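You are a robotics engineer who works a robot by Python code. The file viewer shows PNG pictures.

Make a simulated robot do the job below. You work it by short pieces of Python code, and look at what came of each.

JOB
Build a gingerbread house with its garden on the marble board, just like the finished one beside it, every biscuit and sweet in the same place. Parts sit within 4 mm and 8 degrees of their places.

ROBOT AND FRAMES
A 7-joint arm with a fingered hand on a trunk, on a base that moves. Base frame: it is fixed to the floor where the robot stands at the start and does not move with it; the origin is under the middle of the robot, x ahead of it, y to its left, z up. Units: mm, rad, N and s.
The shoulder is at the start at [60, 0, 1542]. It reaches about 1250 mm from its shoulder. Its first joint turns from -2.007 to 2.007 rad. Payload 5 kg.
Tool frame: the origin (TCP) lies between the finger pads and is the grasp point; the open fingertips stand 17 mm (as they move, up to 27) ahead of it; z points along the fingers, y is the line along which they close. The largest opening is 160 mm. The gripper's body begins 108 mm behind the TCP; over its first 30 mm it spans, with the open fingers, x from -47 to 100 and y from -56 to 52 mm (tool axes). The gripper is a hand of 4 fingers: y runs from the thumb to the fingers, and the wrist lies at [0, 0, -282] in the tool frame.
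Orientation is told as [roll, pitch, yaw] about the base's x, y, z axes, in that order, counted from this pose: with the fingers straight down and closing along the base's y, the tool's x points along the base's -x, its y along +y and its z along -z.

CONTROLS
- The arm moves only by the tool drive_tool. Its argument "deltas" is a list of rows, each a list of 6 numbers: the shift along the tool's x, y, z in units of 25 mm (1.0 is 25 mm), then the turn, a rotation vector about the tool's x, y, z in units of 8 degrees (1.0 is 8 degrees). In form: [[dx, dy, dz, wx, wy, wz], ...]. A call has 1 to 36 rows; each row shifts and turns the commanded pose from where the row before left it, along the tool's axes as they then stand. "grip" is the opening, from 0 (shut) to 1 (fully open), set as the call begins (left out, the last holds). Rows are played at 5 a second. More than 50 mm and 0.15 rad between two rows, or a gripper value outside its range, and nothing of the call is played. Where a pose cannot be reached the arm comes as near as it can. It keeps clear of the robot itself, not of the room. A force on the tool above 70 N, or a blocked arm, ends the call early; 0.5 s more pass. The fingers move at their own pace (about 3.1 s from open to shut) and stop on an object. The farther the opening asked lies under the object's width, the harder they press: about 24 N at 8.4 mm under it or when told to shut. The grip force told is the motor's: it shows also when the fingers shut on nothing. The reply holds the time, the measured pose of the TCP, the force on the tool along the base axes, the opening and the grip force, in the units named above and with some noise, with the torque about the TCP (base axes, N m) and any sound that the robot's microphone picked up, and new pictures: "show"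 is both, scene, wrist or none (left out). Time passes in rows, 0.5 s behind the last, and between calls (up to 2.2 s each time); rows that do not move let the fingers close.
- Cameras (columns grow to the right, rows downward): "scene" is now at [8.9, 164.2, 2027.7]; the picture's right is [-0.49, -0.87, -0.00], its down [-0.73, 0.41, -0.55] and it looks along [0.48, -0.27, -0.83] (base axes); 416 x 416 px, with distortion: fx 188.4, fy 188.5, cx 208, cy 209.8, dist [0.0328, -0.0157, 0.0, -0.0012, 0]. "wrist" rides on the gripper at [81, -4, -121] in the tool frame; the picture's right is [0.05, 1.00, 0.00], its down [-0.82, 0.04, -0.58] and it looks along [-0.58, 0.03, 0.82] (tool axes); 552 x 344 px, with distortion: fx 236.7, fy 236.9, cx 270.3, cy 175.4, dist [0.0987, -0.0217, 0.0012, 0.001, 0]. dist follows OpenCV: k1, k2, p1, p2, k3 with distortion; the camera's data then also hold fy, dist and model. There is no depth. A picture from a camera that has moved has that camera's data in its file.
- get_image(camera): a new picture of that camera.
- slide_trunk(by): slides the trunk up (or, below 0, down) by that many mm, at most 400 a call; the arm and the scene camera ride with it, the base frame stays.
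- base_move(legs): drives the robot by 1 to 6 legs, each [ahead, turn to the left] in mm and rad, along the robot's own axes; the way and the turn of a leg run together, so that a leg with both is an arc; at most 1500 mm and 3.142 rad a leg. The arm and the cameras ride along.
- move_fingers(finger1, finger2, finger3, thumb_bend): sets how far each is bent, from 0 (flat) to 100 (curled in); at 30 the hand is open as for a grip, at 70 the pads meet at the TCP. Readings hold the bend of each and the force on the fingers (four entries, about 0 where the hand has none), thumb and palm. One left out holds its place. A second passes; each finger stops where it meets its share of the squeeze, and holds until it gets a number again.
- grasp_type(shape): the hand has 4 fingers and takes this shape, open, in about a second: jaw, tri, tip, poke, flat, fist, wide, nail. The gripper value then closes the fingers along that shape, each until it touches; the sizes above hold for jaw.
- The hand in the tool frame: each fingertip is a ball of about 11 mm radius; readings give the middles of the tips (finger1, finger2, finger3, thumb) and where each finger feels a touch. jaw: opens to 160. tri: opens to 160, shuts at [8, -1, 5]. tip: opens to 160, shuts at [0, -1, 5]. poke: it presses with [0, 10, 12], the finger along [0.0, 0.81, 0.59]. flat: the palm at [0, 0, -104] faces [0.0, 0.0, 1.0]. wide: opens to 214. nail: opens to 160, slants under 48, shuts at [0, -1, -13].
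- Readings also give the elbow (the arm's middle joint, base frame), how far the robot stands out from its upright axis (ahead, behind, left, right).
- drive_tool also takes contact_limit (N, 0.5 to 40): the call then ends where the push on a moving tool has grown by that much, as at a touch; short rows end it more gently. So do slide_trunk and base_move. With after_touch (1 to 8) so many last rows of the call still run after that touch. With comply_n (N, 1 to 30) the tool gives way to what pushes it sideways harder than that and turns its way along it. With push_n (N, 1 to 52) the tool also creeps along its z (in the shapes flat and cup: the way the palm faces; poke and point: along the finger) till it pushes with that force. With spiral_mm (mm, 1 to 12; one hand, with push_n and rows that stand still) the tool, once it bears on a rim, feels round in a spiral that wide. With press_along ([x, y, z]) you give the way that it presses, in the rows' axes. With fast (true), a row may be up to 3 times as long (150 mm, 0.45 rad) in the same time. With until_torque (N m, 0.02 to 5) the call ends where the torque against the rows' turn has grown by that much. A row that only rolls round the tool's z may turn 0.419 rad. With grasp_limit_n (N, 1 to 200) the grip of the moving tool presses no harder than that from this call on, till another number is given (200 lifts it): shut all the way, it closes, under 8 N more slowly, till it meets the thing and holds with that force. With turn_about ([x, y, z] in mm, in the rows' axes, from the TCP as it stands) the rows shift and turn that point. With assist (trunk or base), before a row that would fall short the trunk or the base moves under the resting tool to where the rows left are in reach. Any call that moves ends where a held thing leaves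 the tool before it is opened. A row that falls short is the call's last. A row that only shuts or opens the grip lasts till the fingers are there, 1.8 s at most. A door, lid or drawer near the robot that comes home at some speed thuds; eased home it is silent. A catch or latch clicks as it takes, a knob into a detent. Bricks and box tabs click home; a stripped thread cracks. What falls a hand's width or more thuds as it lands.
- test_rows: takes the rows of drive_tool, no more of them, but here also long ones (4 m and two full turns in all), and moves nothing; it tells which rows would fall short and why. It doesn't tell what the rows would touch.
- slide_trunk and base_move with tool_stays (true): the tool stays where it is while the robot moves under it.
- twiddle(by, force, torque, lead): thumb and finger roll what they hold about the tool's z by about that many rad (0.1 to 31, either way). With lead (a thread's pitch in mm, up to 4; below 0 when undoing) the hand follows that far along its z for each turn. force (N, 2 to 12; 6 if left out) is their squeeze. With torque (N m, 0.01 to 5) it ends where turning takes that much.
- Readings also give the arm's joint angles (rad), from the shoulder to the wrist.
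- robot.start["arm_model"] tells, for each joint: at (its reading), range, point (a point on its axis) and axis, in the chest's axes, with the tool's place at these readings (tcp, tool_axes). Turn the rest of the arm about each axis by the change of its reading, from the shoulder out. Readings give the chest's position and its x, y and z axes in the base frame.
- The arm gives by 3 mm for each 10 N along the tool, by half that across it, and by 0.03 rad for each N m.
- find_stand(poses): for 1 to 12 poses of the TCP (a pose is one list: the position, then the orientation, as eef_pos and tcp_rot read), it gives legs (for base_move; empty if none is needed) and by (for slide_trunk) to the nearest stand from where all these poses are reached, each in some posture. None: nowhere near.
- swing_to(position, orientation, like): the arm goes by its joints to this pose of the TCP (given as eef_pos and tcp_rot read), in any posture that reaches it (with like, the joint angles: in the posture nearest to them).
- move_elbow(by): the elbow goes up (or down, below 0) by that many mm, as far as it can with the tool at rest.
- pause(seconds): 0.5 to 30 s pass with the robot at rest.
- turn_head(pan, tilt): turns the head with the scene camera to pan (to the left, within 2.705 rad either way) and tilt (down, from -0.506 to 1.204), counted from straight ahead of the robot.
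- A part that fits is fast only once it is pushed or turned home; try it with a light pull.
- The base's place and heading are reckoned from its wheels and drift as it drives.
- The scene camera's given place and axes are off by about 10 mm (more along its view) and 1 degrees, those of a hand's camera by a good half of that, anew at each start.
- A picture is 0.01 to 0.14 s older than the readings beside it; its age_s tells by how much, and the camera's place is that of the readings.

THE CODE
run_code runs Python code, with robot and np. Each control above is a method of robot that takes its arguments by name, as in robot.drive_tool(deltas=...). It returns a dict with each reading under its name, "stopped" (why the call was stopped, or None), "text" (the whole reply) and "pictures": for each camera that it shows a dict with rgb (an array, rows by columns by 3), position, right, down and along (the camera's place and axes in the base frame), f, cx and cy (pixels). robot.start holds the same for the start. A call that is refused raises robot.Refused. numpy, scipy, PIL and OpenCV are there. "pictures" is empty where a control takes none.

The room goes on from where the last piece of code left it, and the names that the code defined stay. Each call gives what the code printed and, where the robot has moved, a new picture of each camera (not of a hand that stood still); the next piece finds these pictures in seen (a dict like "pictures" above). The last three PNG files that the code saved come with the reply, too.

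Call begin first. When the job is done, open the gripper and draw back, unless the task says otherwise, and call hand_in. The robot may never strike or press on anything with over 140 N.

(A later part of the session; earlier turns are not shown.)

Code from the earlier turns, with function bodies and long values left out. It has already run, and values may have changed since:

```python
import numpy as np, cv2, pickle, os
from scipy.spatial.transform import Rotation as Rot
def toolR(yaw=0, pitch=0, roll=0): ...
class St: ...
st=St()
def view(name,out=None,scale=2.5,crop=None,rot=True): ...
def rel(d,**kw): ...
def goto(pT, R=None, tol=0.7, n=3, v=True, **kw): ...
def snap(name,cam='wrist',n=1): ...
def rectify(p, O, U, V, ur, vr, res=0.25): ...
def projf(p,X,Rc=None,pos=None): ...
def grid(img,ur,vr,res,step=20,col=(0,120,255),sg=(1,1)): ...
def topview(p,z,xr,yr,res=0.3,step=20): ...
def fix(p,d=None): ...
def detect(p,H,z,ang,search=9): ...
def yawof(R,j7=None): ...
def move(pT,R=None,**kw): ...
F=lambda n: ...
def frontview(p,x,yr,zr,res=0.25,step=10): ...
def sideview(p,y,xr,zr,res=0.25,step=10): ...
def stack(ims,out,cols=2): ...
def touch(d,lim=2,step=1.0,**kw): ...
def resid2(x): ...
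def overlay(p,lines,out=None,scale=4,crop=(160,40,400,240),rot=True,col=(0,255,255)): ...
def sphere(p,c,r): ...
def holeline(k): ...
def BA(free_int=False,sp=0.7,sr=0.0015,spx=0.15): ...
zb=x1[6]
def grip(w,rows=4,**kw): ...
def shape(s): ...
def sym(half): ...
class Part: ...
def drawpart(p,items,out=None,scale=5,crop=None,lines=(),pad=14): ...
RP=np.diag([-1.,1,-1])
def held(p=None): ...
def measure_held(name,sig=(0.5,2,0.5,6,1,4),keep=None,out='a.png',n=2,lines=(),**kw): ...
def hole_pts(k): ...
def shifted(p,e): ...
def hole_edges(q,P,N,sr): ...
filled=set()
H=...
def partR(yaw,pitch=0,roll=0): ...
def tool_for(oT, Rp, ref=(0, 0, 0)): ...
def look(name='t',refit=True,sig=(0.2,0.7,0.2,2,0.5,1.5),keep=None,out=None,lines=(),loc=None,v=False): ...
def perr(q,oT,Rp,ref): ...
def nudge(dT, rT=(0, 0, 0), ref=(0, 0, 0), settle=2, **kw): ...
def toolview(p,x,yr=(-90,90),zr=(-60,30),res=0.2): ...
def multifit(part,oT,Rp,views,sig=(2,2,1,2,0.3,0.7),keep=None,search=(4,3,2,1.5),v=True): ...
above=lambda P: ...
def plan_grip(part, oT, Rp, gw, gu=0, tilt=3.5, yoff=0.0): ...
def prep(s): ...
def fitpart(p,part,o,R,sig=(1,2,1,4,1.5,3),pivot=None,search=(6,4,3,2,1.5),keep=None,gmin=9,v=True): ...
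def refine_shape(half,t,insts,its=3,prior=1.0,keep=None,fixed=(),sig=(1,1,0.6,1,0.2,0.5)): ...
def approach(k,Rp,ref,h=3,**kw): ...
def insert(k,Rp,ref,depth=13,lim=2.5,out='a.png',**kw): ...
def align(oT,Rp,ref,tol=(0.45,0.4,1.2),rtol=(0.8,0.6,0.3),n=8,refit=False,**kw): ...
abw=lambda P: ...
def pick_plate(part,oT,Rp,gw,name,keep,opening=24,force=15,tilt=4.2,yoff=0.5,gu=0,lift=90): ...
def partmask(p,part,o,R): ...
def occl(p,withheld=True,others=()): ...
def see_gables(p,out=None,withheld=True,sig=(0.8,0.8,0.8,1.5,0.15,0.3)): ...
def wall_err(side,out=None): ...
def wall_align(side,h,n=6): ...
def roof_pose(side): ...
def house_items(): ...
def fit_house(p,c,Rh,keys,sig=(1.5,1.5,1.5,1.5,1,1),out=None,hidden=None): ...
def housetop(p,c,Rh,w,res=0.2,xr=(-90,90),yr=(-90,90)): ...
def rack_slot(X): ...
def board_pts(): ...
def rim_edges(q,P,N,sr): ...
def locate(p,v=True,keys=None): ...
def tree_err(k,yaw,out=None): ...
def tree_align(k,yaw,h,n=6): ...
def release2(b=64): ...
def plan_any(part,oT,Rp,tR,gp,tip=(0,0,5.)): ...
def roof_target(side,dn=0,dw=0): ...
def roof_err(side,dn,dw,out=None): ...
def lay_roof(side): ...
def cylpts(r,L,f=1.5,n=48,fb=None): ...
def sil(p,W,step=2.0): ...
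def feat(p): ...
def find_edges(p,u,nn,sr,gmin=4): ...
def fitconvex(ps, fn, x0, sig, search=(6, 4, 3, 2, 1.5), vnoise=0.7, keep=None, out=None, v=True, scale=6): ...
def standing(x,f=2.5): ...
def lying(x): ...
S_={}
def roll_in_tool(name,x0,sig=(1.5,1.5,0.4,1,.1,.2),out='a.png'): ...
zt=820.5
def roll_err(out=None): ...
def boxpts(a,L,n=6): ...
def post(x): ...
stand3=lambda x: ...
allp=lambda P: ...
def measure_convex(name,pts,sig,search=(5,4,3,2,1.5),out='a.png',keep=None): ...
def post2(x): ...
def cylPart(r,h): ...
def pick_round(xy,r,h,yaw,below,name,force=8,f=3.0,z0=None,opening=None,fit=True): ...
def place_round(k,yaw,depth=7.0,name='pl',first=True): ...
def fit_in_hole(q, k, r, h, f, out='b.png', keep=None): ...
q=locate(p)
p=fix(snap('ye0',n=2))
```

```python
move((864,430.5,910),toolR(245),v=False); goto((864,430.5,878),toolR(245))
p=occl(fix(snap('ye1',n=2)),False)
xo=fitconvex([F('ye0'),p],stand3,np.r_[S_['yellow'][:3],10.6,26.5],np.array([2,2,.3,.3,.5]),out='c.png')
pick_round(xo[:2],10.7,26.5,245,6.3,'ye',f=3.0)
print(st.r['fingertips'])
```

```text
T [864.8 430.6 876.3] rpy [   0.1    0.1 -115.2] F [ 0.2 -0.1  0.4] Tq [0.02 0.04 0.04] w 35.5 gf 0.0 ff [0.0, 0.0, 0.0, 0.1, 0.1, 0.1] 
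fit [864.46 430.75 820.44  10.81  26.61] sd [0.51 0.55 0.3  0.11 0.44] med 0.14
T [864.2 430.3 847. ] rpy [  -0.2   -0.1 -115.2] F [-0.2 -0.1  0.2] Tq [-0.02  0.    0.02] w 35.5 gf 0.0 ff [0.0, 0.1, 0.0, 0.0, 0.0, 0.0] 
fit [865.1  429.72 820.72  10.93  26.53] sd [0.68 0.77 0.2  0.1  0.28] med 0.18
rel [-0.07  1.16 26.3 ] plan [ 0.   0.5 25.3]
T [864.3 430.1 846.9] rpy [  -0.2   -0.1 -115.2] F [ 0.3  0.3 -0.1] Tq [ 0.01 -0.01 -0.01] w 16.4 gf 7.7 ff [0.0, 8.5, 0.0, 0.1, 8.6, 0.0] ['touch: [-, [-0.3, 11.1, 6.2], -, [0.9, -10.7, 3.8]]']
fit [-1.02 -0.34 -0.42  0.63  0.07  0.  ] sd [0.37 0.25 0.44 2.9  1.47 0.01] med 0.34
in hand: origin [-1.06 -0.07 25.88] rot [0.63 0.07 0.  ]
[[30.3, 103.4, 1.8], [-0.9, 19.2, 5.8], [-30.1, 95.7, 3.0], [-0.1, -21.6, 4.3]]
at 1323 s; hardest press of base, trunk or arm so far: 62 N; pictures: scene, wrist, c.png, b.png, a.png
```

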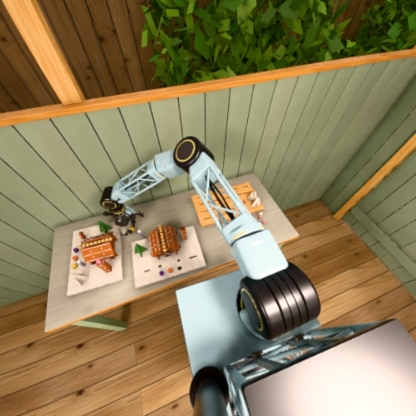

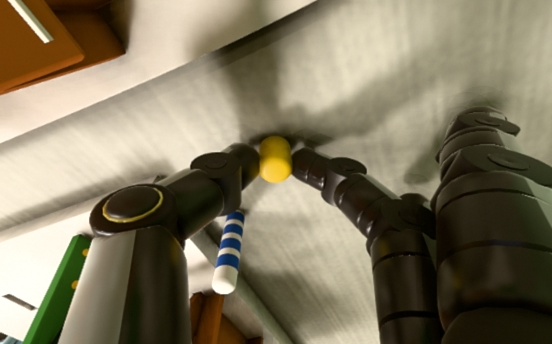

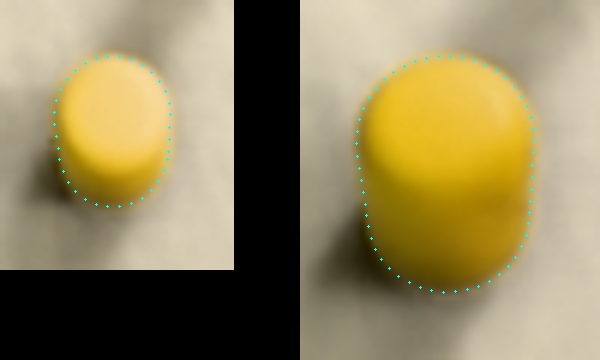

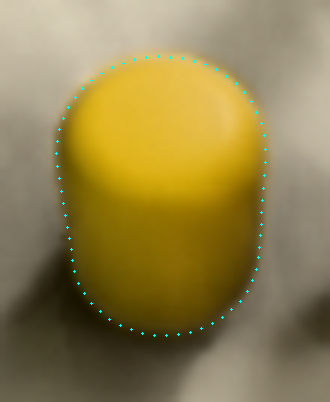

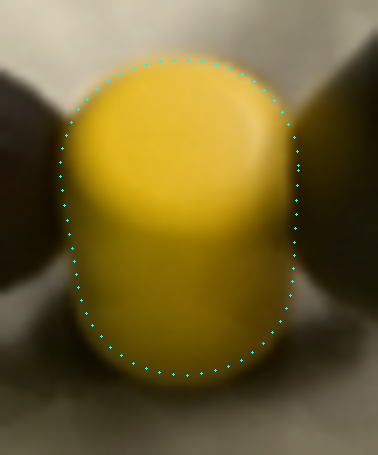

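```python
st.ho=np.array([-0.1,-0.3,26.2])
rel((0,0,8),step=3,v=False); rel((0,0,40),step=10)
move((864,430,1045),v=False); move((800,60,1045),toolR(150),v=False); move((670,-20,1030),toolR(45),settle=2)
st.cyl=cylpts(10.9,26.5,3.0)
measure_convex('ye3',st.cyl,np.array([.7,1,.4,3,.5,.01]),out='c.png')
move((620,200,1020),v=False); move((556,217.4,970),v=False); move((551.6,217.4,905),settle=2)
q=look(refit=False,out='a.png',lines=[holeline(k) for k in H])
print(perr(q,(*H['yellow'][:2],zb),partR(45),(0,0,0)))
```

```text
T [864.2 429.9 893.3] rpy [  -0.3    0.  -115.2] F [0.2 0.7 0. ] Tq [ 0.   -0.01  0.01] w 16.4 gf 7.8 ff [0.0, 8.5, 0.0, 0.0, 8.7, 0.0] ['touch: [-, [-0.9, 11.3, 5.7], -, [0.7, -10.4, 4.5]]']
T [ 671.2  -20.8 1033.8] rpy [-0.2  0.5 44.9] F [-0.2  0.  -0.3] Tq [ 0.01 -0.01  0.02] w 15.9 gf 8.1 ff [0.0, 8.0, 0.0, 0.1, 7.9, 0.1] ['touch: [-, [-1.6, 10.7, 6.3], -, [0.9, -11.2, 2.7]]']
fit [-0.17  0.71 -0.11  1.06  0.11  0.  ] sd [0.27 0.18 0.37 0.93 0.48 0.01] med 0.35
in hand: origin [-0.23  0.02 26.08] rot [1.7  0.18 0.  ]
T [554.5 216.4 906.7] rpy [-0.   0.2 44.8] F [ 0.5 -0.2 -0.7] Tq [ 0.    0.02 -0.05] w 15.8 gf 8.5 ff [0.0, 7.9, 0.1, 0.0, 7.9, 0.0] ['touch: [-, [-1.1, 11.4, 6.1], -, [1.6, -10.2, 3.9]]']
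(array([ -2.31,   1.09, -40.14]), array([1.47, 0.95, 0.13]))
at 1340 s; hardest press of base, trunk or arm so far: 62 N; pictures: scene, wrist, c.png, a.png
```

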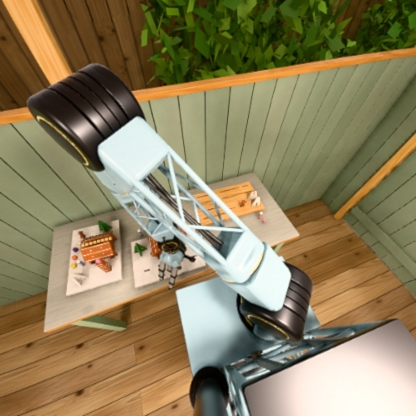

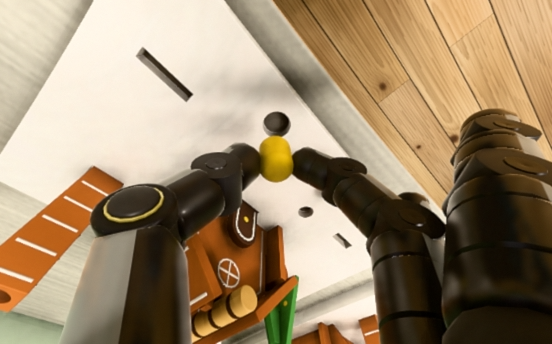

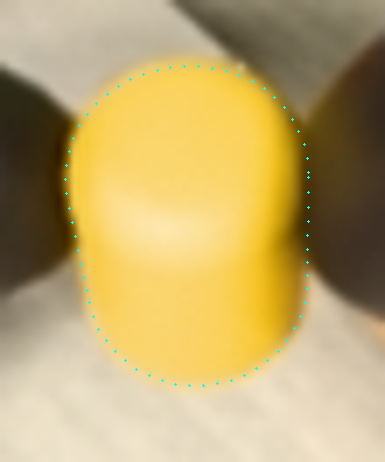

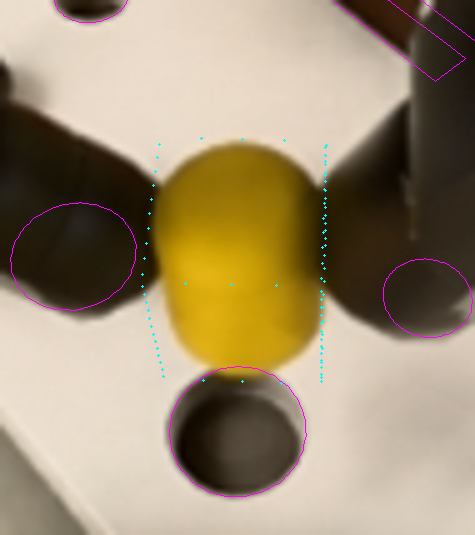

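```python
st.ho=np.array([-0.7,0.1,26.0])
r=place_round('yellow',45,depth=6.3)
```

```text
err [ -0.4    2.07 -14.27] [ 0.18 -0.19  0.05]
  err [-0.06 -0.47 -2.82] [ 0.22 -0.17  0.05]
  err [ 0.58 -1.35 -0.64] [ 0.23 -0.16  0.08]
  err [-0.13 -0.4  -0.33] [ 0.22 -0.23  0.06]
  err [-0.09  0.32 -0.08] [ 0.2  -0.22  0.06]
aligned True
T [550.8 216.9 860. ] rpy [ 1.7  0.2 44.9] F [-0.8 -1.2  0.6] Tq [-0.01 -0.01  0.  ] w 15.8 gf 8.1 ff [0.0, 7.8, 0.0, 0.0, 7.9, 0.0] ['touch: [-, [-1.5, 11.2, 5.6], -, [1.2, -10.4, 3.8]]']
after (array([ 0.25, -0.4 ,  6.39]), array([ 0.27, -0.28,  0.04]))
at 1346 s; hardest press of base, trunk or arm so far: 62 N; pictures: scene, wrist, a.png, b.png
```

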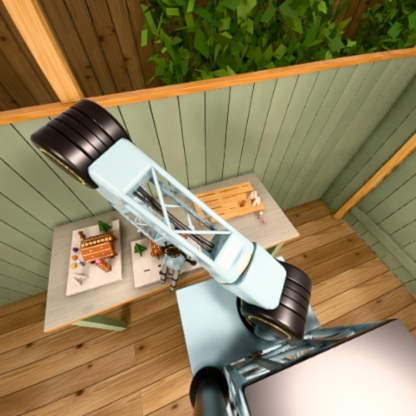

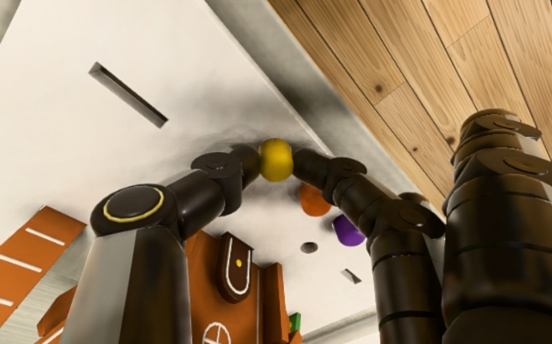

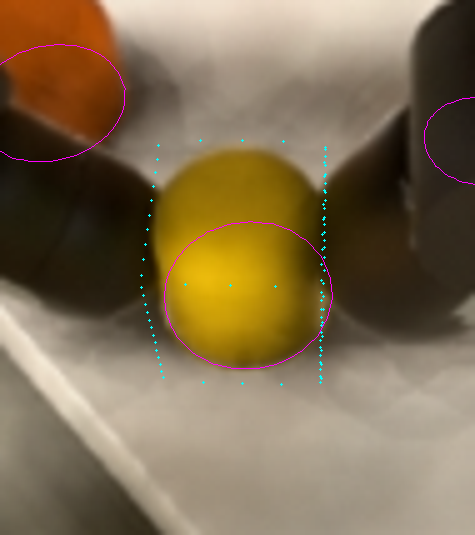

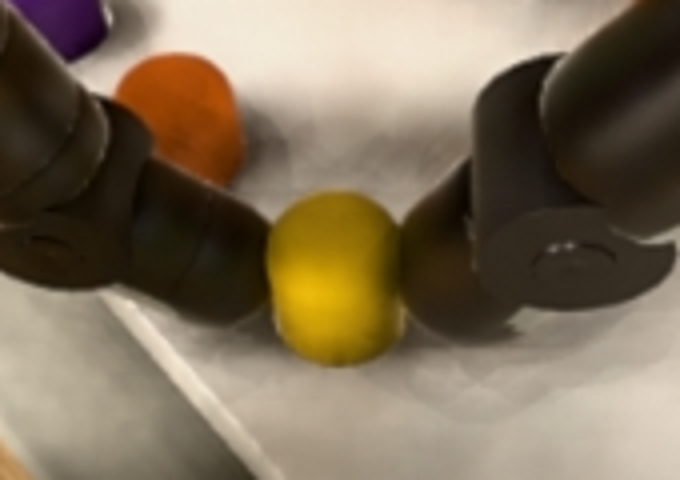

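```python
nudge((0.3,0,0.8),v=False)
grip(30)
rel((0,0,10),step=3,v=False); rel((0,0,30),step=10,settle=2)
filled.add('yellow')
p=occl(fix(snap('ye5',n=2)),False); q=locate(p)
view('ye5','a.png',scale=4,crop=(170,60,380,230))
fit_in_hole(q,'yellow',10.8,26.5,3.0,out=None)
move((558,220,970),toolR(45),v=False); move((640,230,1045),toolR(80),v=False); move((810,384,1045),toolR(235),v=False); grip(32); goto((809.7,384.3,970),toolR(235))
p0=fix(snap('bl0',n=2)); goto((809.7,384.3,920),toolR(235)); p1=occl(fix(snap('bl1',n=2)),False)
xo=fitconvex([p0,p1],standing,np.r_[S_['blue'][:3],7,65.3],np.array([2,2,.3,.3,1.0]),out='b.png'); view('bl1','c.png',scale=2)
```

```text
T [551.8 216.1 860.8] rpy [ 1.7  0.2 45. ] F [-0.1  0.1  0. ] Tq [-0.01  0.01  0.01] w 30.3 gf 0.1 ff [0.1, 0.1, 0.0, 0.0, 0.1, 0.1] 
T [553.2 217.6 901.1] rpy [ 1.6  0.1 44.9] F [-0.3  0.3  0.4] Tq [-0.03 -0.03  0.  ] w 30.3 gf 0.2 ff [0.0, 0.1, 0.0, 0.1, 0.1, 0.0] 
locate [-1.02 -0.22 -0.12] n 52 41 med 0.15
fit [551.   216.78 833.51   0.44   1.28] sd [0.45 0.44 1.07 1.53 1.37] med 0.21
yellow off [-0.64 -0.64] top above board 19.610482752369307 tilt [0.44 1.28]
T [ 810.5  384.  1044.7] rpy [  -0.3   -0.3 -125. ] F [-0.1 -0.1  0.1] Tq [0.02 0.04 0.01] w 31.6 gf 0.1 ff [0.0, 0.0, 0.0, 0.0, 0.1, 0.0] 
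T [808.4 382.8 970.6] rpy [  -0.1   -0.4 -125. ] F [-0.3  0.1  0. ] Tq [ 0.01 -0.02  0.  ] w 31.6 gf 0.1 ff [0.0, 0.1, 0.0, 0.0, 0.0, 0.1] 
T [810.  383.5 920. ] rpy [   0.4   -0.3 -124.5] F [ 0.2 -0.3 -0. ] Tq [-0.02 -0.02  0.  ] w 31.6 gf 0.0 ff [0.1, 0.0, 0.0, 0.0, 0.0, 0.0] 
fit [809.22 383.25 820.87   6.94  65.72] sd [0.52 0.55 0.3  0.13 0.8 ] med 0.38
at 1370 s; hardest press of base, trunk or arm so far: 62 N; pictures: scene, wrist, a.png, b.png, c.png
```

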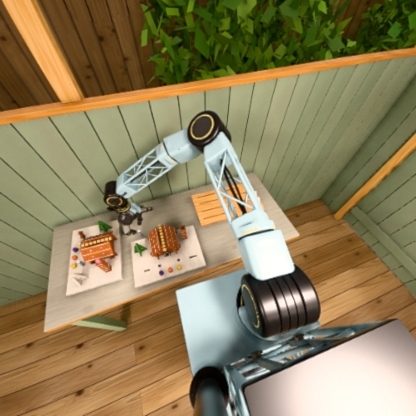

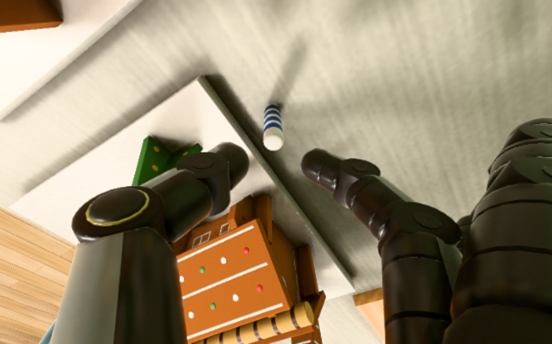

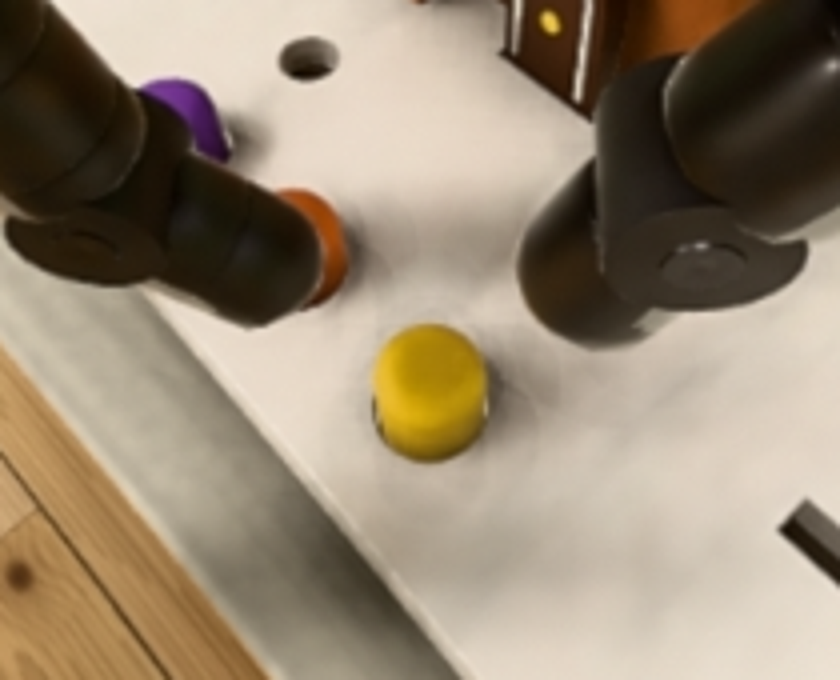

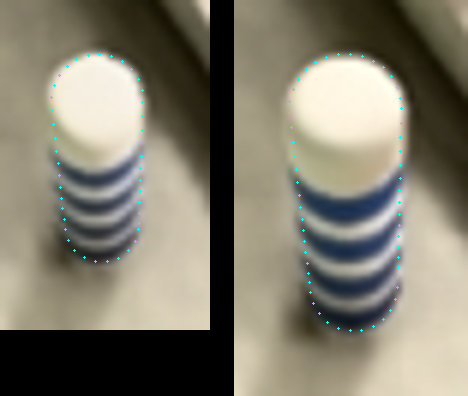

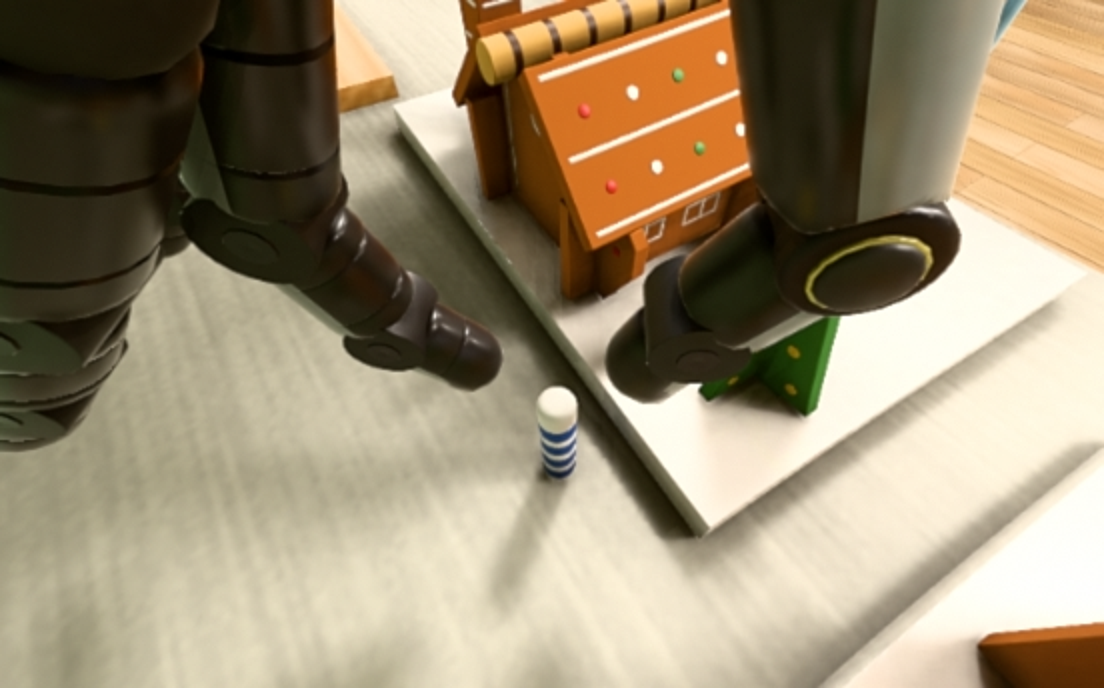

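```python
pick_round(xo[:2],7.1,65.7,235,10.0,'bl',f=2.0,force=9)
print(st.r['fingertips'])
```

```text
T [808.5 381.9 881.3] rpy [   0.2    0.2 -125.1] F [-0.1  0.4 -0.8] Tq [-0.01 -0.01  0.04] w 31.6 gf 0.1 ff [0.1, 0.0, 0.0, 0.1, 0.0, 0.0] 
fit [808.51 382.85 820.7    7.03  65.68] sd [0.74 0.81 0.2  0.12 0.3 ] med 0.25
rel [ 0.62 -0.73 60.65] plan [ 0.   0.5 60.8]
fit [810.23 383.26 820.69   7.04  65.67] sd [0.72 0.79 0.2  0.11 0.29] med 0.27
rel [-0.42  0.66 61.2 ] plan [ 0.   0.5 60.8]
T [809.7 384.1 881.8] rpy [   0.2    0.2 -125. ] F [ 0.4 -0.4  0.1] Tq [-0.02 -0.01  0.03] w 12.0 gf 9.0 ff [0.0, 7.1, 0.0, 0.0, 7.2, 0.0] ['touch: [-, [0.8, 7.5, 5.6], -, [0.7, -7.6, 4.1]]']
fit [ 0.04 -0.73  0.01  0.89  0.12 -0.  ] sd [0.62 0.57 0.5  0.79 0.73 0.01] med 0.38
in hand: origin [-0.27 -1.11 61.21] rot [ 0.89  0.12 -0.  ]
[[30.2, 96.7, 3.2], [-0.2, 14.4, 5.8], [-30.1, 98.9, 3.4], [-0.3, -17.8, 4.3]]
at 1379 s; hardest press of base, trunk or arm so far: 62 N; pictures: scene, wrist, b.png, a.png
```

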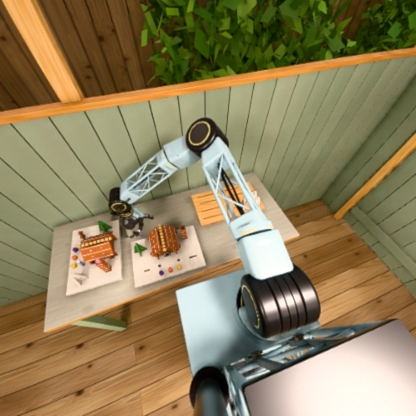

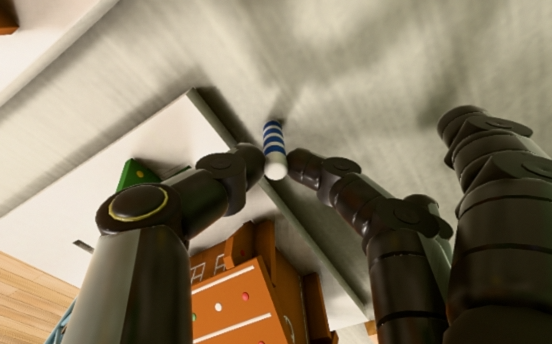

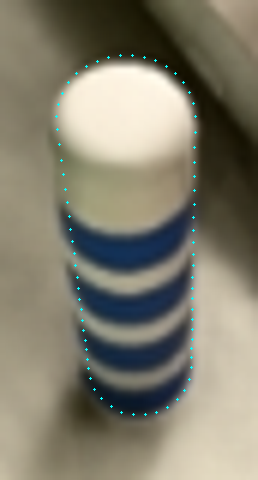

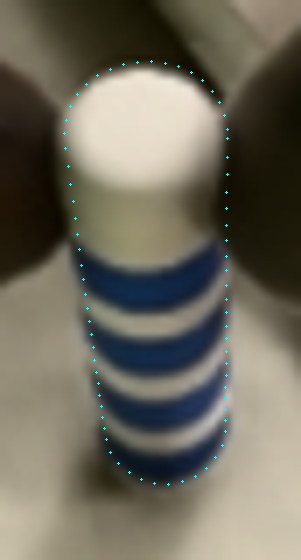

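```python
st.ho=st.ho+[0.9,0,0]
rel((0,0,8),step=3,v=False); rel((0,0,40),step=10)
move((812,384,1075),v=False); move((820,100,1075),toolR(190),v=False); move((670,-10,1040),toolR(180),settle=2)
st.cyl=cylpts(7.1,65.3,2.0)
measure_convex('bl3',st.cyl,np.array([.7,1,.4,3,2,.01]),out='c.png'); view('bl3','a.png',scale=8,crop=(235,100,315,200))
```

```text
T [808.9 382.4 929.5] rpy [   0.3    0.3 -125.1] F [-0.  -0.4 -0.2] Tq [ 0.02 -0.01  0.01] w 12.0 gf 8.7 ff [0.0, 7.2, 0.0, 0.0, 7.2, 0.0] ['touch: [-, [1.8, 7.1, 5.5], -, [1.4, -8.1, 4.4]]']
T [ 670.8  -10.3 1037.3] rpy [  0.1   0.1 179.8] F [-0.8  0.  -0.6] Tq [-0.01  0.04  0.02] w 11.9 gf 9.0 ff [0.0, 7.1, 0.0, 0.0, 7.2, 0.0] ['touch: [-, [1.4, 6.8, 5.4], -, [0.9, -7.9, 3.4]]']
fit [-0.12  0.6  -0.05  0.58 -0.5   0.  ] sd [0.46 0.32 0.38 0.5  0.53 0.01] med 0.31
in hand: origin [ 0.03 -1.07 61.15] rot [ 1.47 -0.38  0.  ]
at 1387 s; hardest press of base, trunk or arm so far: 62 N; pictures: scene, wrist, c.png, a.png
```

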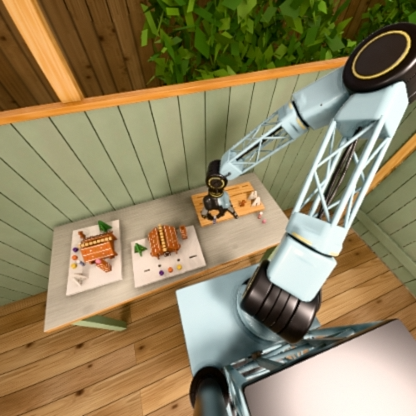

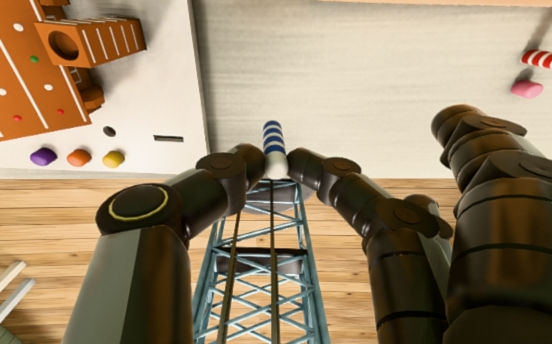

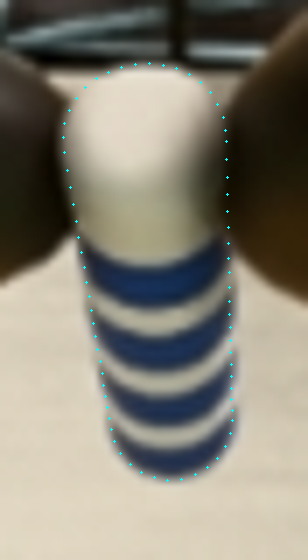

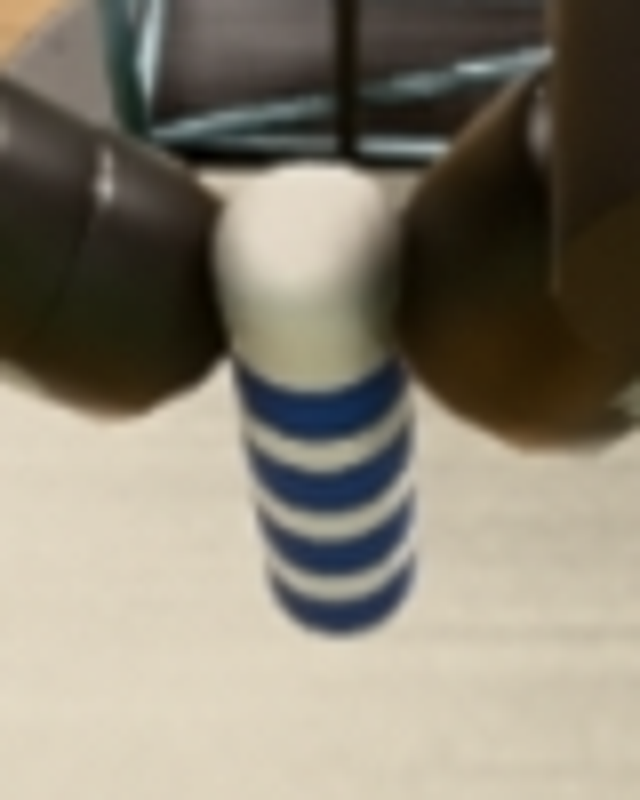

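```python
move((830,-100,1000),settle=2,v=False)
st.ho=st.ho+[0.7,0,0]
measure_convex('bl4',st.cyl,np.array([.7,1,.4,3,2,.01]),out='c.png'); view('bl4','a.png',scale=8,crop=(235,100,315,200))
```

```text
fit [ 0.11 -0.17 -0.01  0.33  1.32 -0.  ] sd [0.59 0.29 0.39 0.45 0.73 0.01] med 0.32
in hand: origin [ 2.13 -1.56 61.09] rot [ 1.8   0.94 -0.01]
at 1389 s; hardest press of base, trunk or arm so far: 62 N; pictures: scene, wrist, c.png, a.png
```

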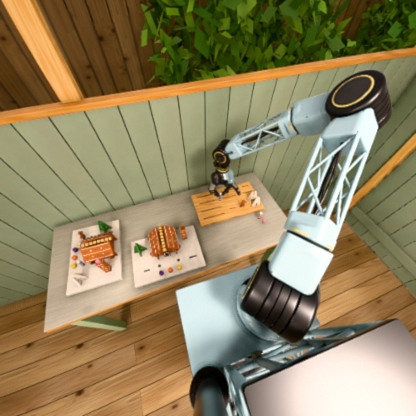

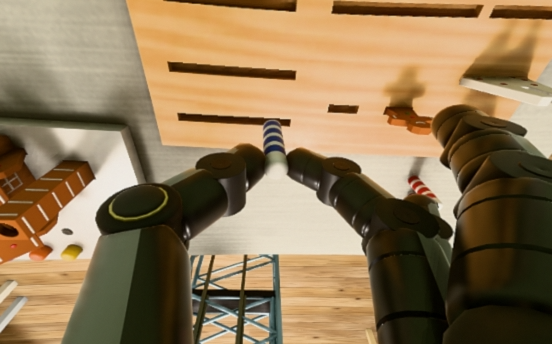

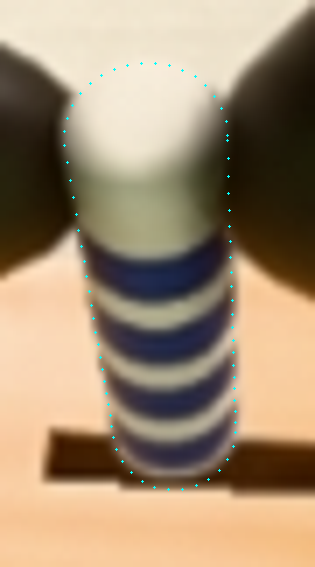

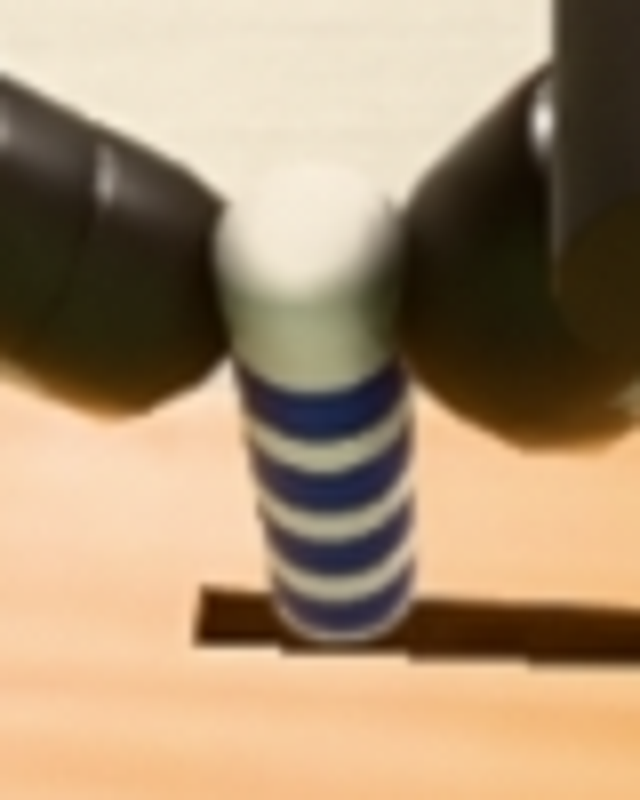

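```python
st.hR=Rot.from_rotvec([1.8,0.2,0],degrees=True).as_matrix()@RP; st.ho=np.array([0.9,-1.55,61.1])
move((700,20,1060),v=False); move((620,170,1060),v=False)
pT,tR=tool_for((*H['blue'][:2],zb+40),partR(180)); move(pT+[0,0,50],tR,v=False); move(pT,tR,settle=2)
q=look(refit=False,out='a.png',lines=[holeline(k) for k in H]); view('t','b.png',scale=2)
print(perr(q,(*H['blue'][:2],zb),partR(180),(0,0,0)))
```

```text
T [595.  212.2 942.3] rpy [  1.8  -0.  179.9] F [ 0.1 -0.1 -0.7] Tq [-0.03 -0.   -0.02] w 11.5 gf 9.1 ff [0.0, 7.3, 0.1, 0.0, 7.4, 0.1] ['touch: [-, [0.4, 7.1, 5.7], -, [1.6, -7.5, 3.5]]']
(array([ -1.65,   2.41, -40.8 ]), array([0.01, 0.14, 0.17]))
at 1395 s; hardest press of base, trunk or arm so far: 62 N; pictures: scene, wrist, a.png, b.png
```

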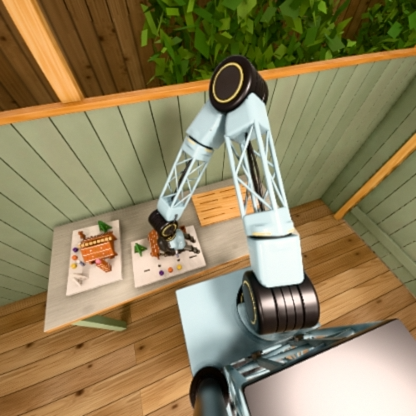

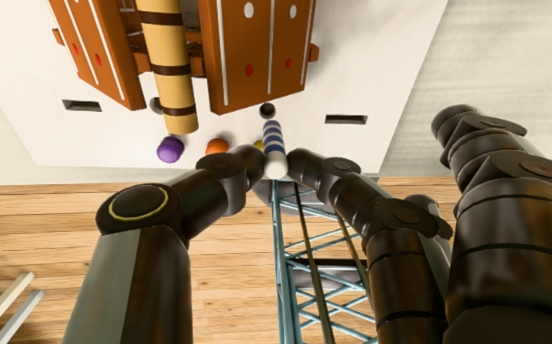

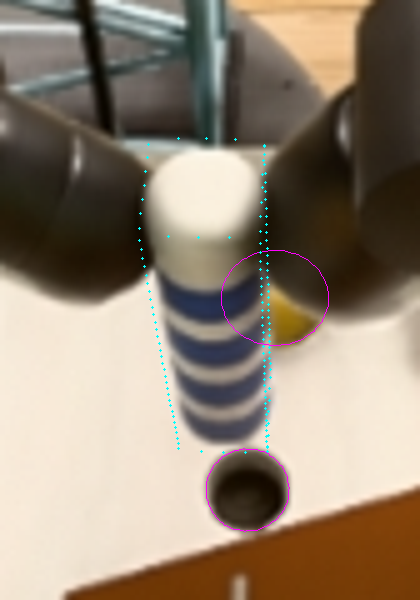

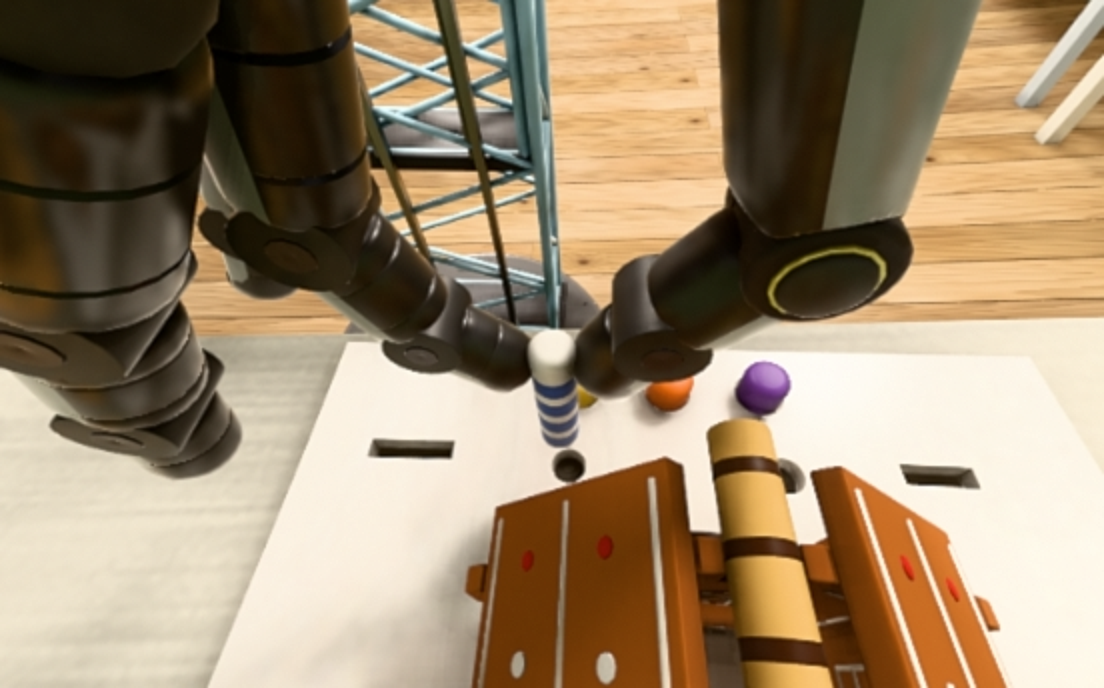

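```python
pT,tR=tool_for((*H['blue'][:2],zb+40),partR(196)); move(pT,tR,v=False)
r=place_round('blue',196,depth=13)
```

```text
err [ -1.63   2.6  -12.63] [0.03 0.08 0.18]
  err [ 0.18 -1.18 -2.49] [0.1  0.14 0.11]
  err [ 0.43 -0.2  -0.16] [0.02 0.16 0.16]
aligned True
T [591.8 213.6 890.5] rpy [   1.8   -0.1 -164.1] F [-0.4 -0.5  1.5] Tq [-0.01  0.01 -0.04] w 11.6 gf 9.7 ff [0.0, 8.1, 0.1, 0.0, 8.1, 0.1] ['touch: [-, [1.3, 7.7, 5.9], -, [1.3, -8.6, 4.2]]', "stopped in row 17: the force on the tool changed by as much as was asked; the commanded pose now lies on the row's line, as far along as the tool got"]
after (array([ 0.44, -0.27, 11.07]), array([-0.03,  0.12,  0.17]))
at 1402 s; hardest press of base, trunk or arm so far: 62 N; pictures: scene, wrist, a.png, b.png
```

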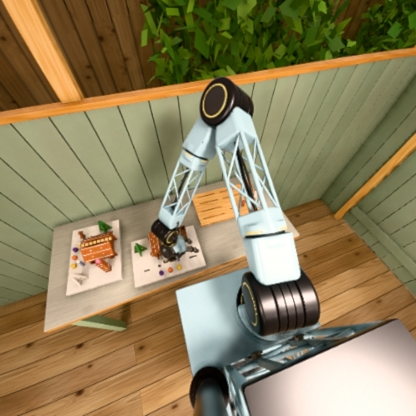

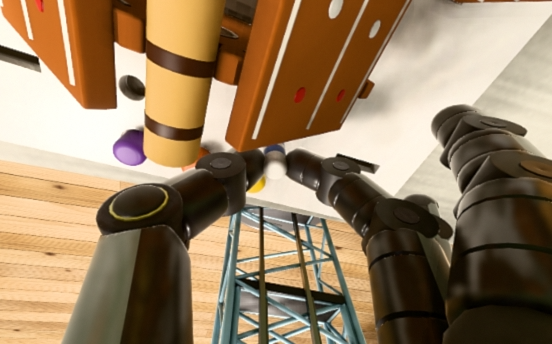

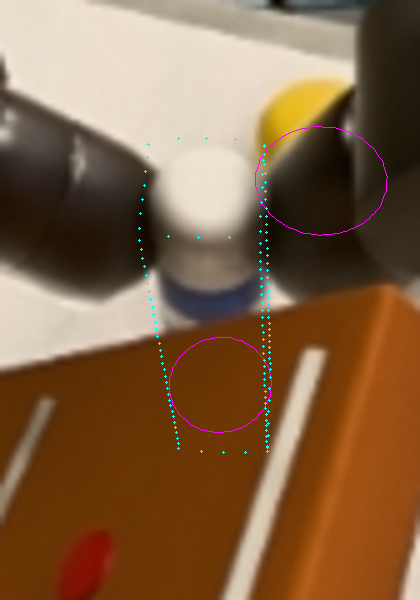

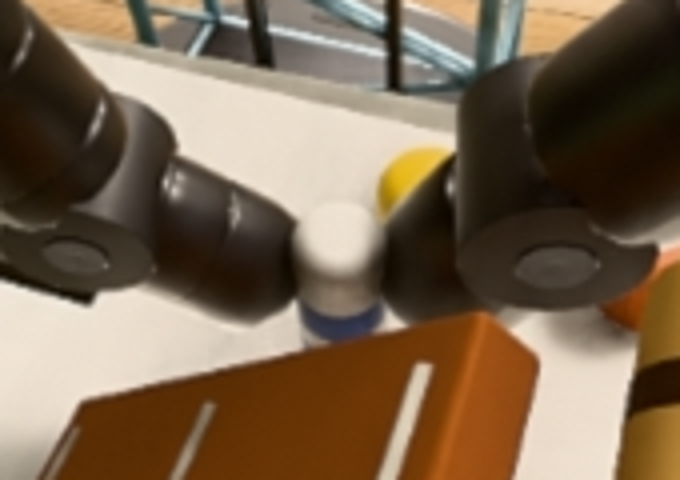

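```python
nudge((0.3,0,0.4),v=False)
grip(26)
rel((0,0,12),step=3,v=False); rel((0,0,40),step=10,settle=2)
filled.add('blue')
p=occl(fix(snap('bl5',n=2)),False)
view('bl5','a.png',scale=4,crop=(170,40,380,210))
move((600,205,1000),v=False); move((640,150,1050),v=False); move((720,-200,1040),toolR(110),v=False); grip(32); goto((706.8,-319.8,1000),toolR(110))
p=fix(snap('re0',n=2)); view('re0','b.png',scale=2); topview(p,zt,(560,900),(-480,-180),res=0.4).save('c.png')
```

```text
T [591.8 213.5 890.2] rpy [   1.8   -0.1 -164.1] F [0.2 0.1 0.2] Tq [ 0.   -0.03  0.  ] w 26.8 gf 0.1 ff [0.1, 0.0, 0.1, 0.1, 0.0, 0.0] 
T [593.7 214.4 942.8] rpy [   1.9   -0.1 -164.1] F [-0.2  0.3  0.2] Tq [-0.01  0.03 -0.04] w 26.8 gf 0.0 ff [0.0, 0.0, 0.0, 0.0, 0.0, 0.0] 
T [ 721.5 -199.3 1042. ] rpy [  0.1  -0.  110.1] F [ 0.3 -0.3 -0.1] Tq [ 0.01 -0.01  0.01] w 33.5 gf 0.0 ff [0.0, 0.0, 0.0, 0.1, 0.0, 0.1] 
T [ 704.7 -319.8  999.6] rpy [  0.1  -0.  110.1] F [-0.   0.1 -0.5] Tq [-0.02  0.01  0.03] w 33.5 gf 0.0 ff [0.0, 0.1, 0.0, 0.1, 0.1, 0.1]
at 1418 s; hardest press of base, trunk or arm so far: 62 N; pictures: scene, wrist, a.png, b.png, c.png
```

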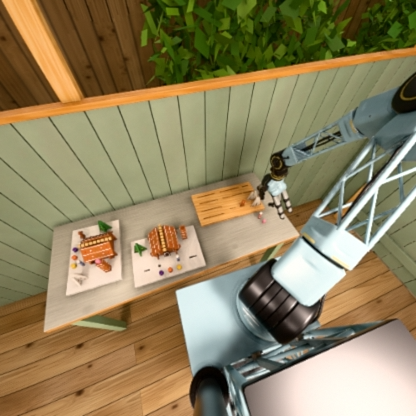

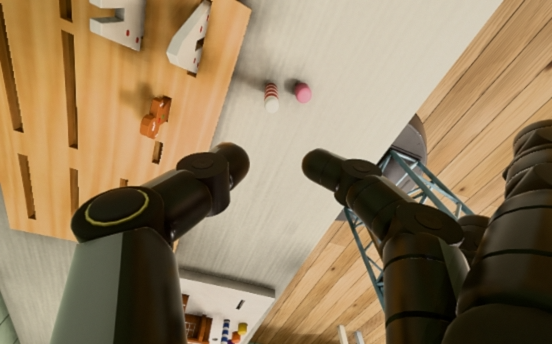

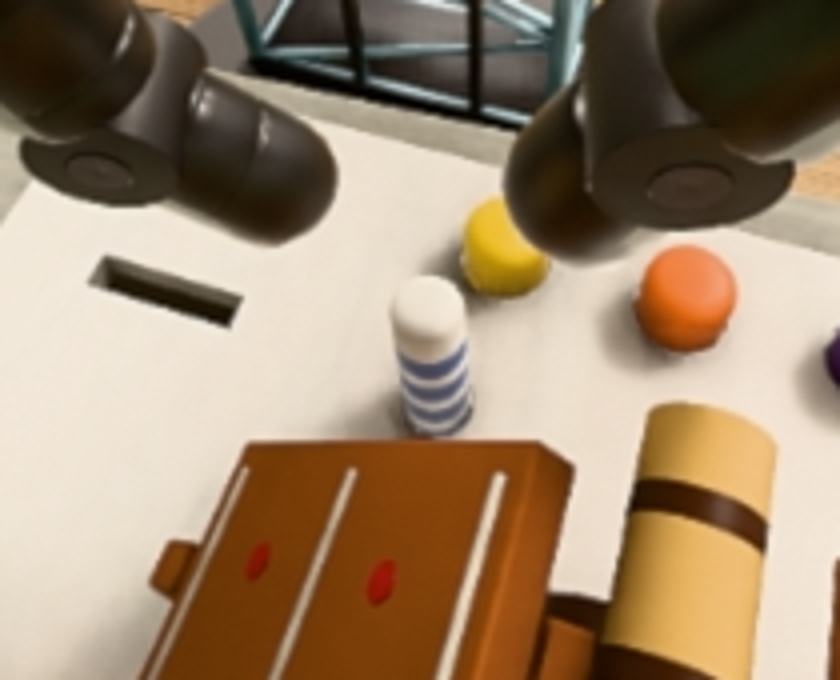

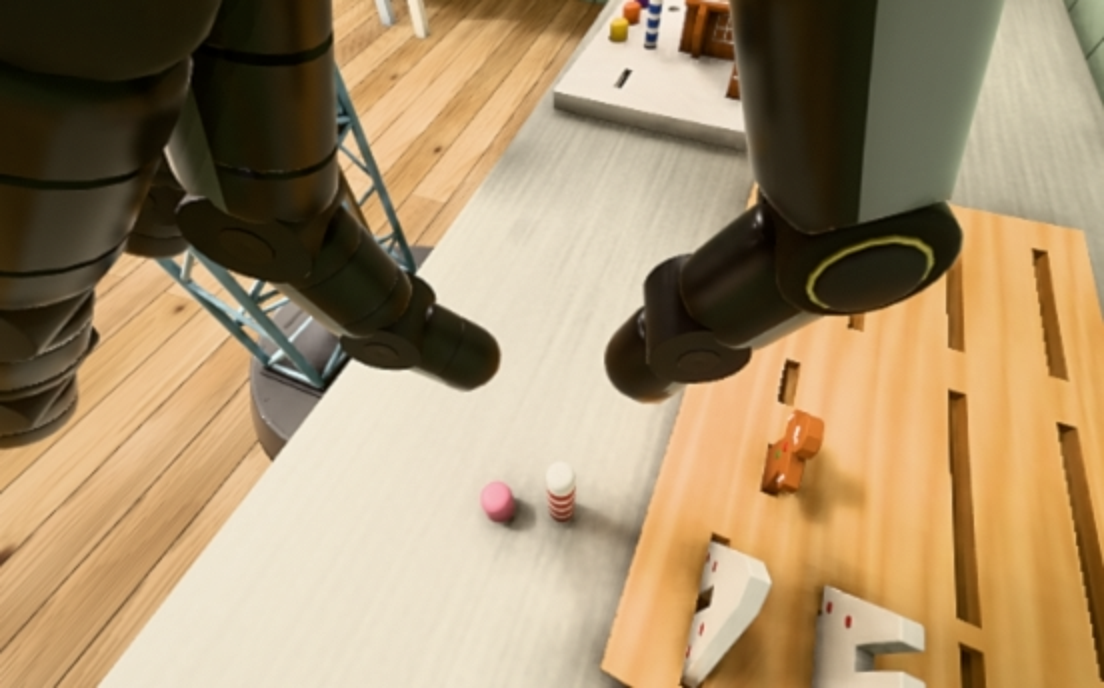

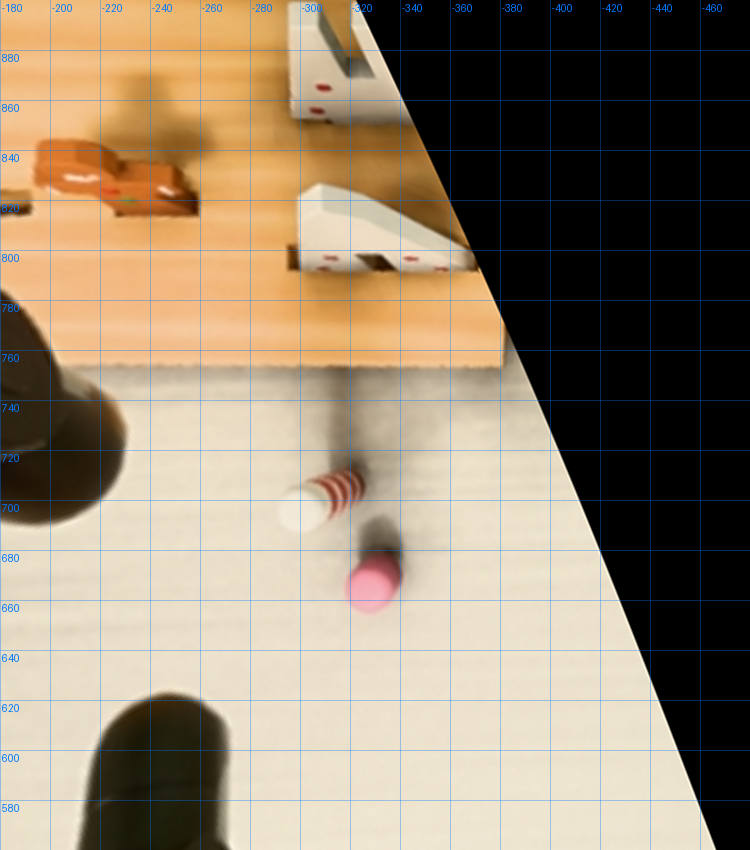

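```python
print([ (a,yawof(toolR(a))) for a in(-30,-20,-14,-10,0,10)])
move((706.8,-319.8,990),toolR(20),v=False); goto((706.8,-319.8,965),toolR(20)); p0=fix(snap('re1',n=2))
goto((706.8,-319.8,920),toolR(20)); p1=occl(fix(snap('re2',n=2)),False)
xo=fitconvex([p0,p1],lambda x:standing(x,2.0),np.r_[S_['red'][:3],7,65.3],np.array([2,2,.3,.3,1.0]),out='b.png'); view('re2','c.png',scale=2)
print(st.r['joint angles'], st.r["joints allow a turn about the tool's z of"] if "joints allow a turn about the tool's z of" in st.r else '')
```

```text
[(-30, np.float64(330.0)), (-20, np.float64(340.0)), (-14, np.float64(-14.0)), (-10, np.float64(-10.000000000000002)), (0, np.float64(0.0)), (10, np.float64(9.999999999999996))]
T [ 705.9 -319.4  965.3] rpy [-0.2  0.2 19.8] F [-0.1  0.4 -0.1] Tq [ 0.01 -0.02 -0.01] w 33.4 gf 0.2 ff [0.0, 0.0, 0.1, 0.0, 0.1, 0.1] 
T [ 706.5 -318.2  917.2] rpy [ 0.2 -0.2 20. ] F [-0.   0.4 -0.4] Tq [-0.02  0.    0.02] w 33.4 gf 0.1 ff [0.0, 0.0, 0.1, 0.0, 0.1, 0.1] 
fit [ 707.28 -319.21  821.33    6.62   64.35] sd [0.6  0.53 0.3  0.14 0.93] med 0.58
[0.838, 0.855, 0.298, 2.042, 2.443, -0.346, 1.246] [2.094, -4.712]
at 1428 s; hardest press of base, trunk or arm so far: 62 N; pictures: scene, wrist, b.png, c.png
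```

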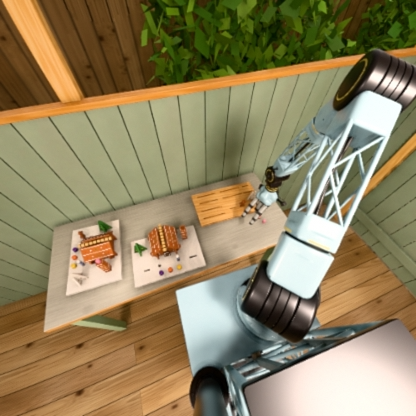

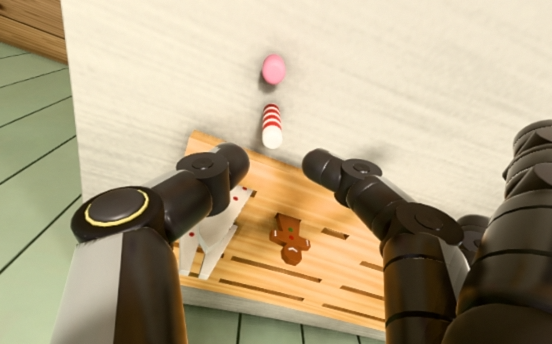

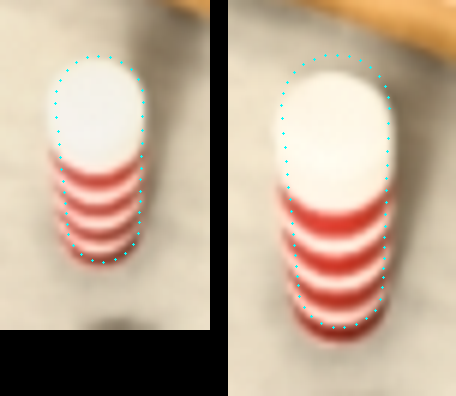

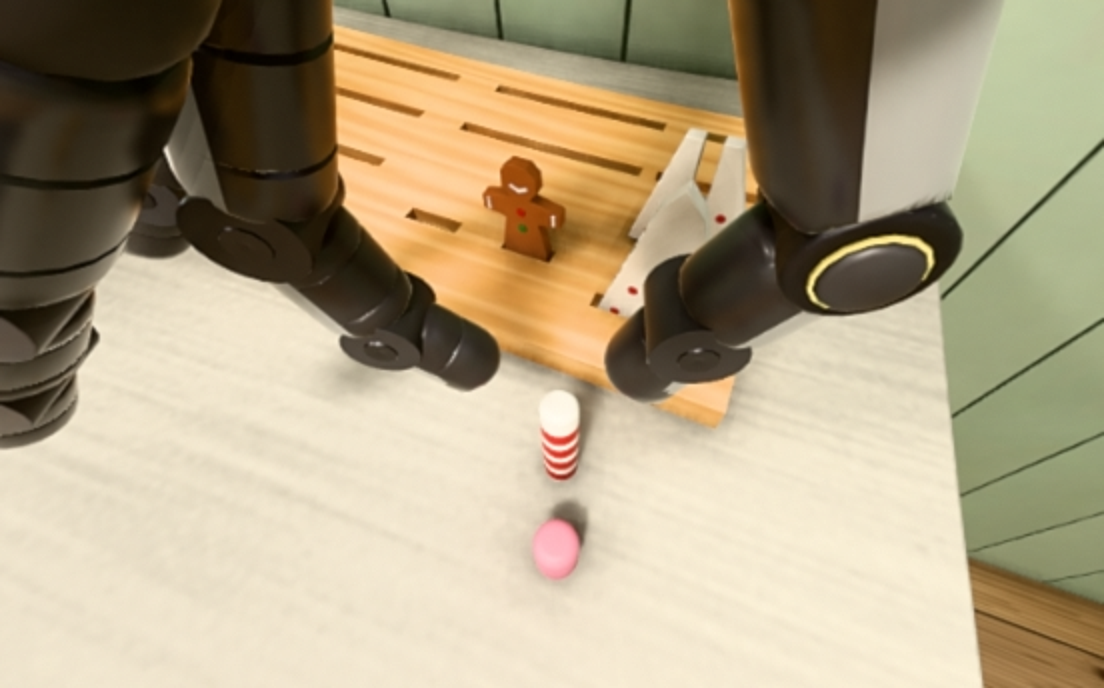

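```python
xo=fitconvex([p1],lambda x:standing(x,2.0),np.r_[705.3,-319.7,820.7,7.1,65.3],np.array([2,2,.2,.1,0.3]),out='b.png',search=(1.5,1.5,1.2),scale=9)
```

```text
fit [ 704.76 -320.44  820.68    7.06   65.22] sd [0.76 0.69 0.2  0.08 0.29] med 0.32
at 1428 s; hardest press of base, trunk or arm so far: 62 N; pictures: b.png
```

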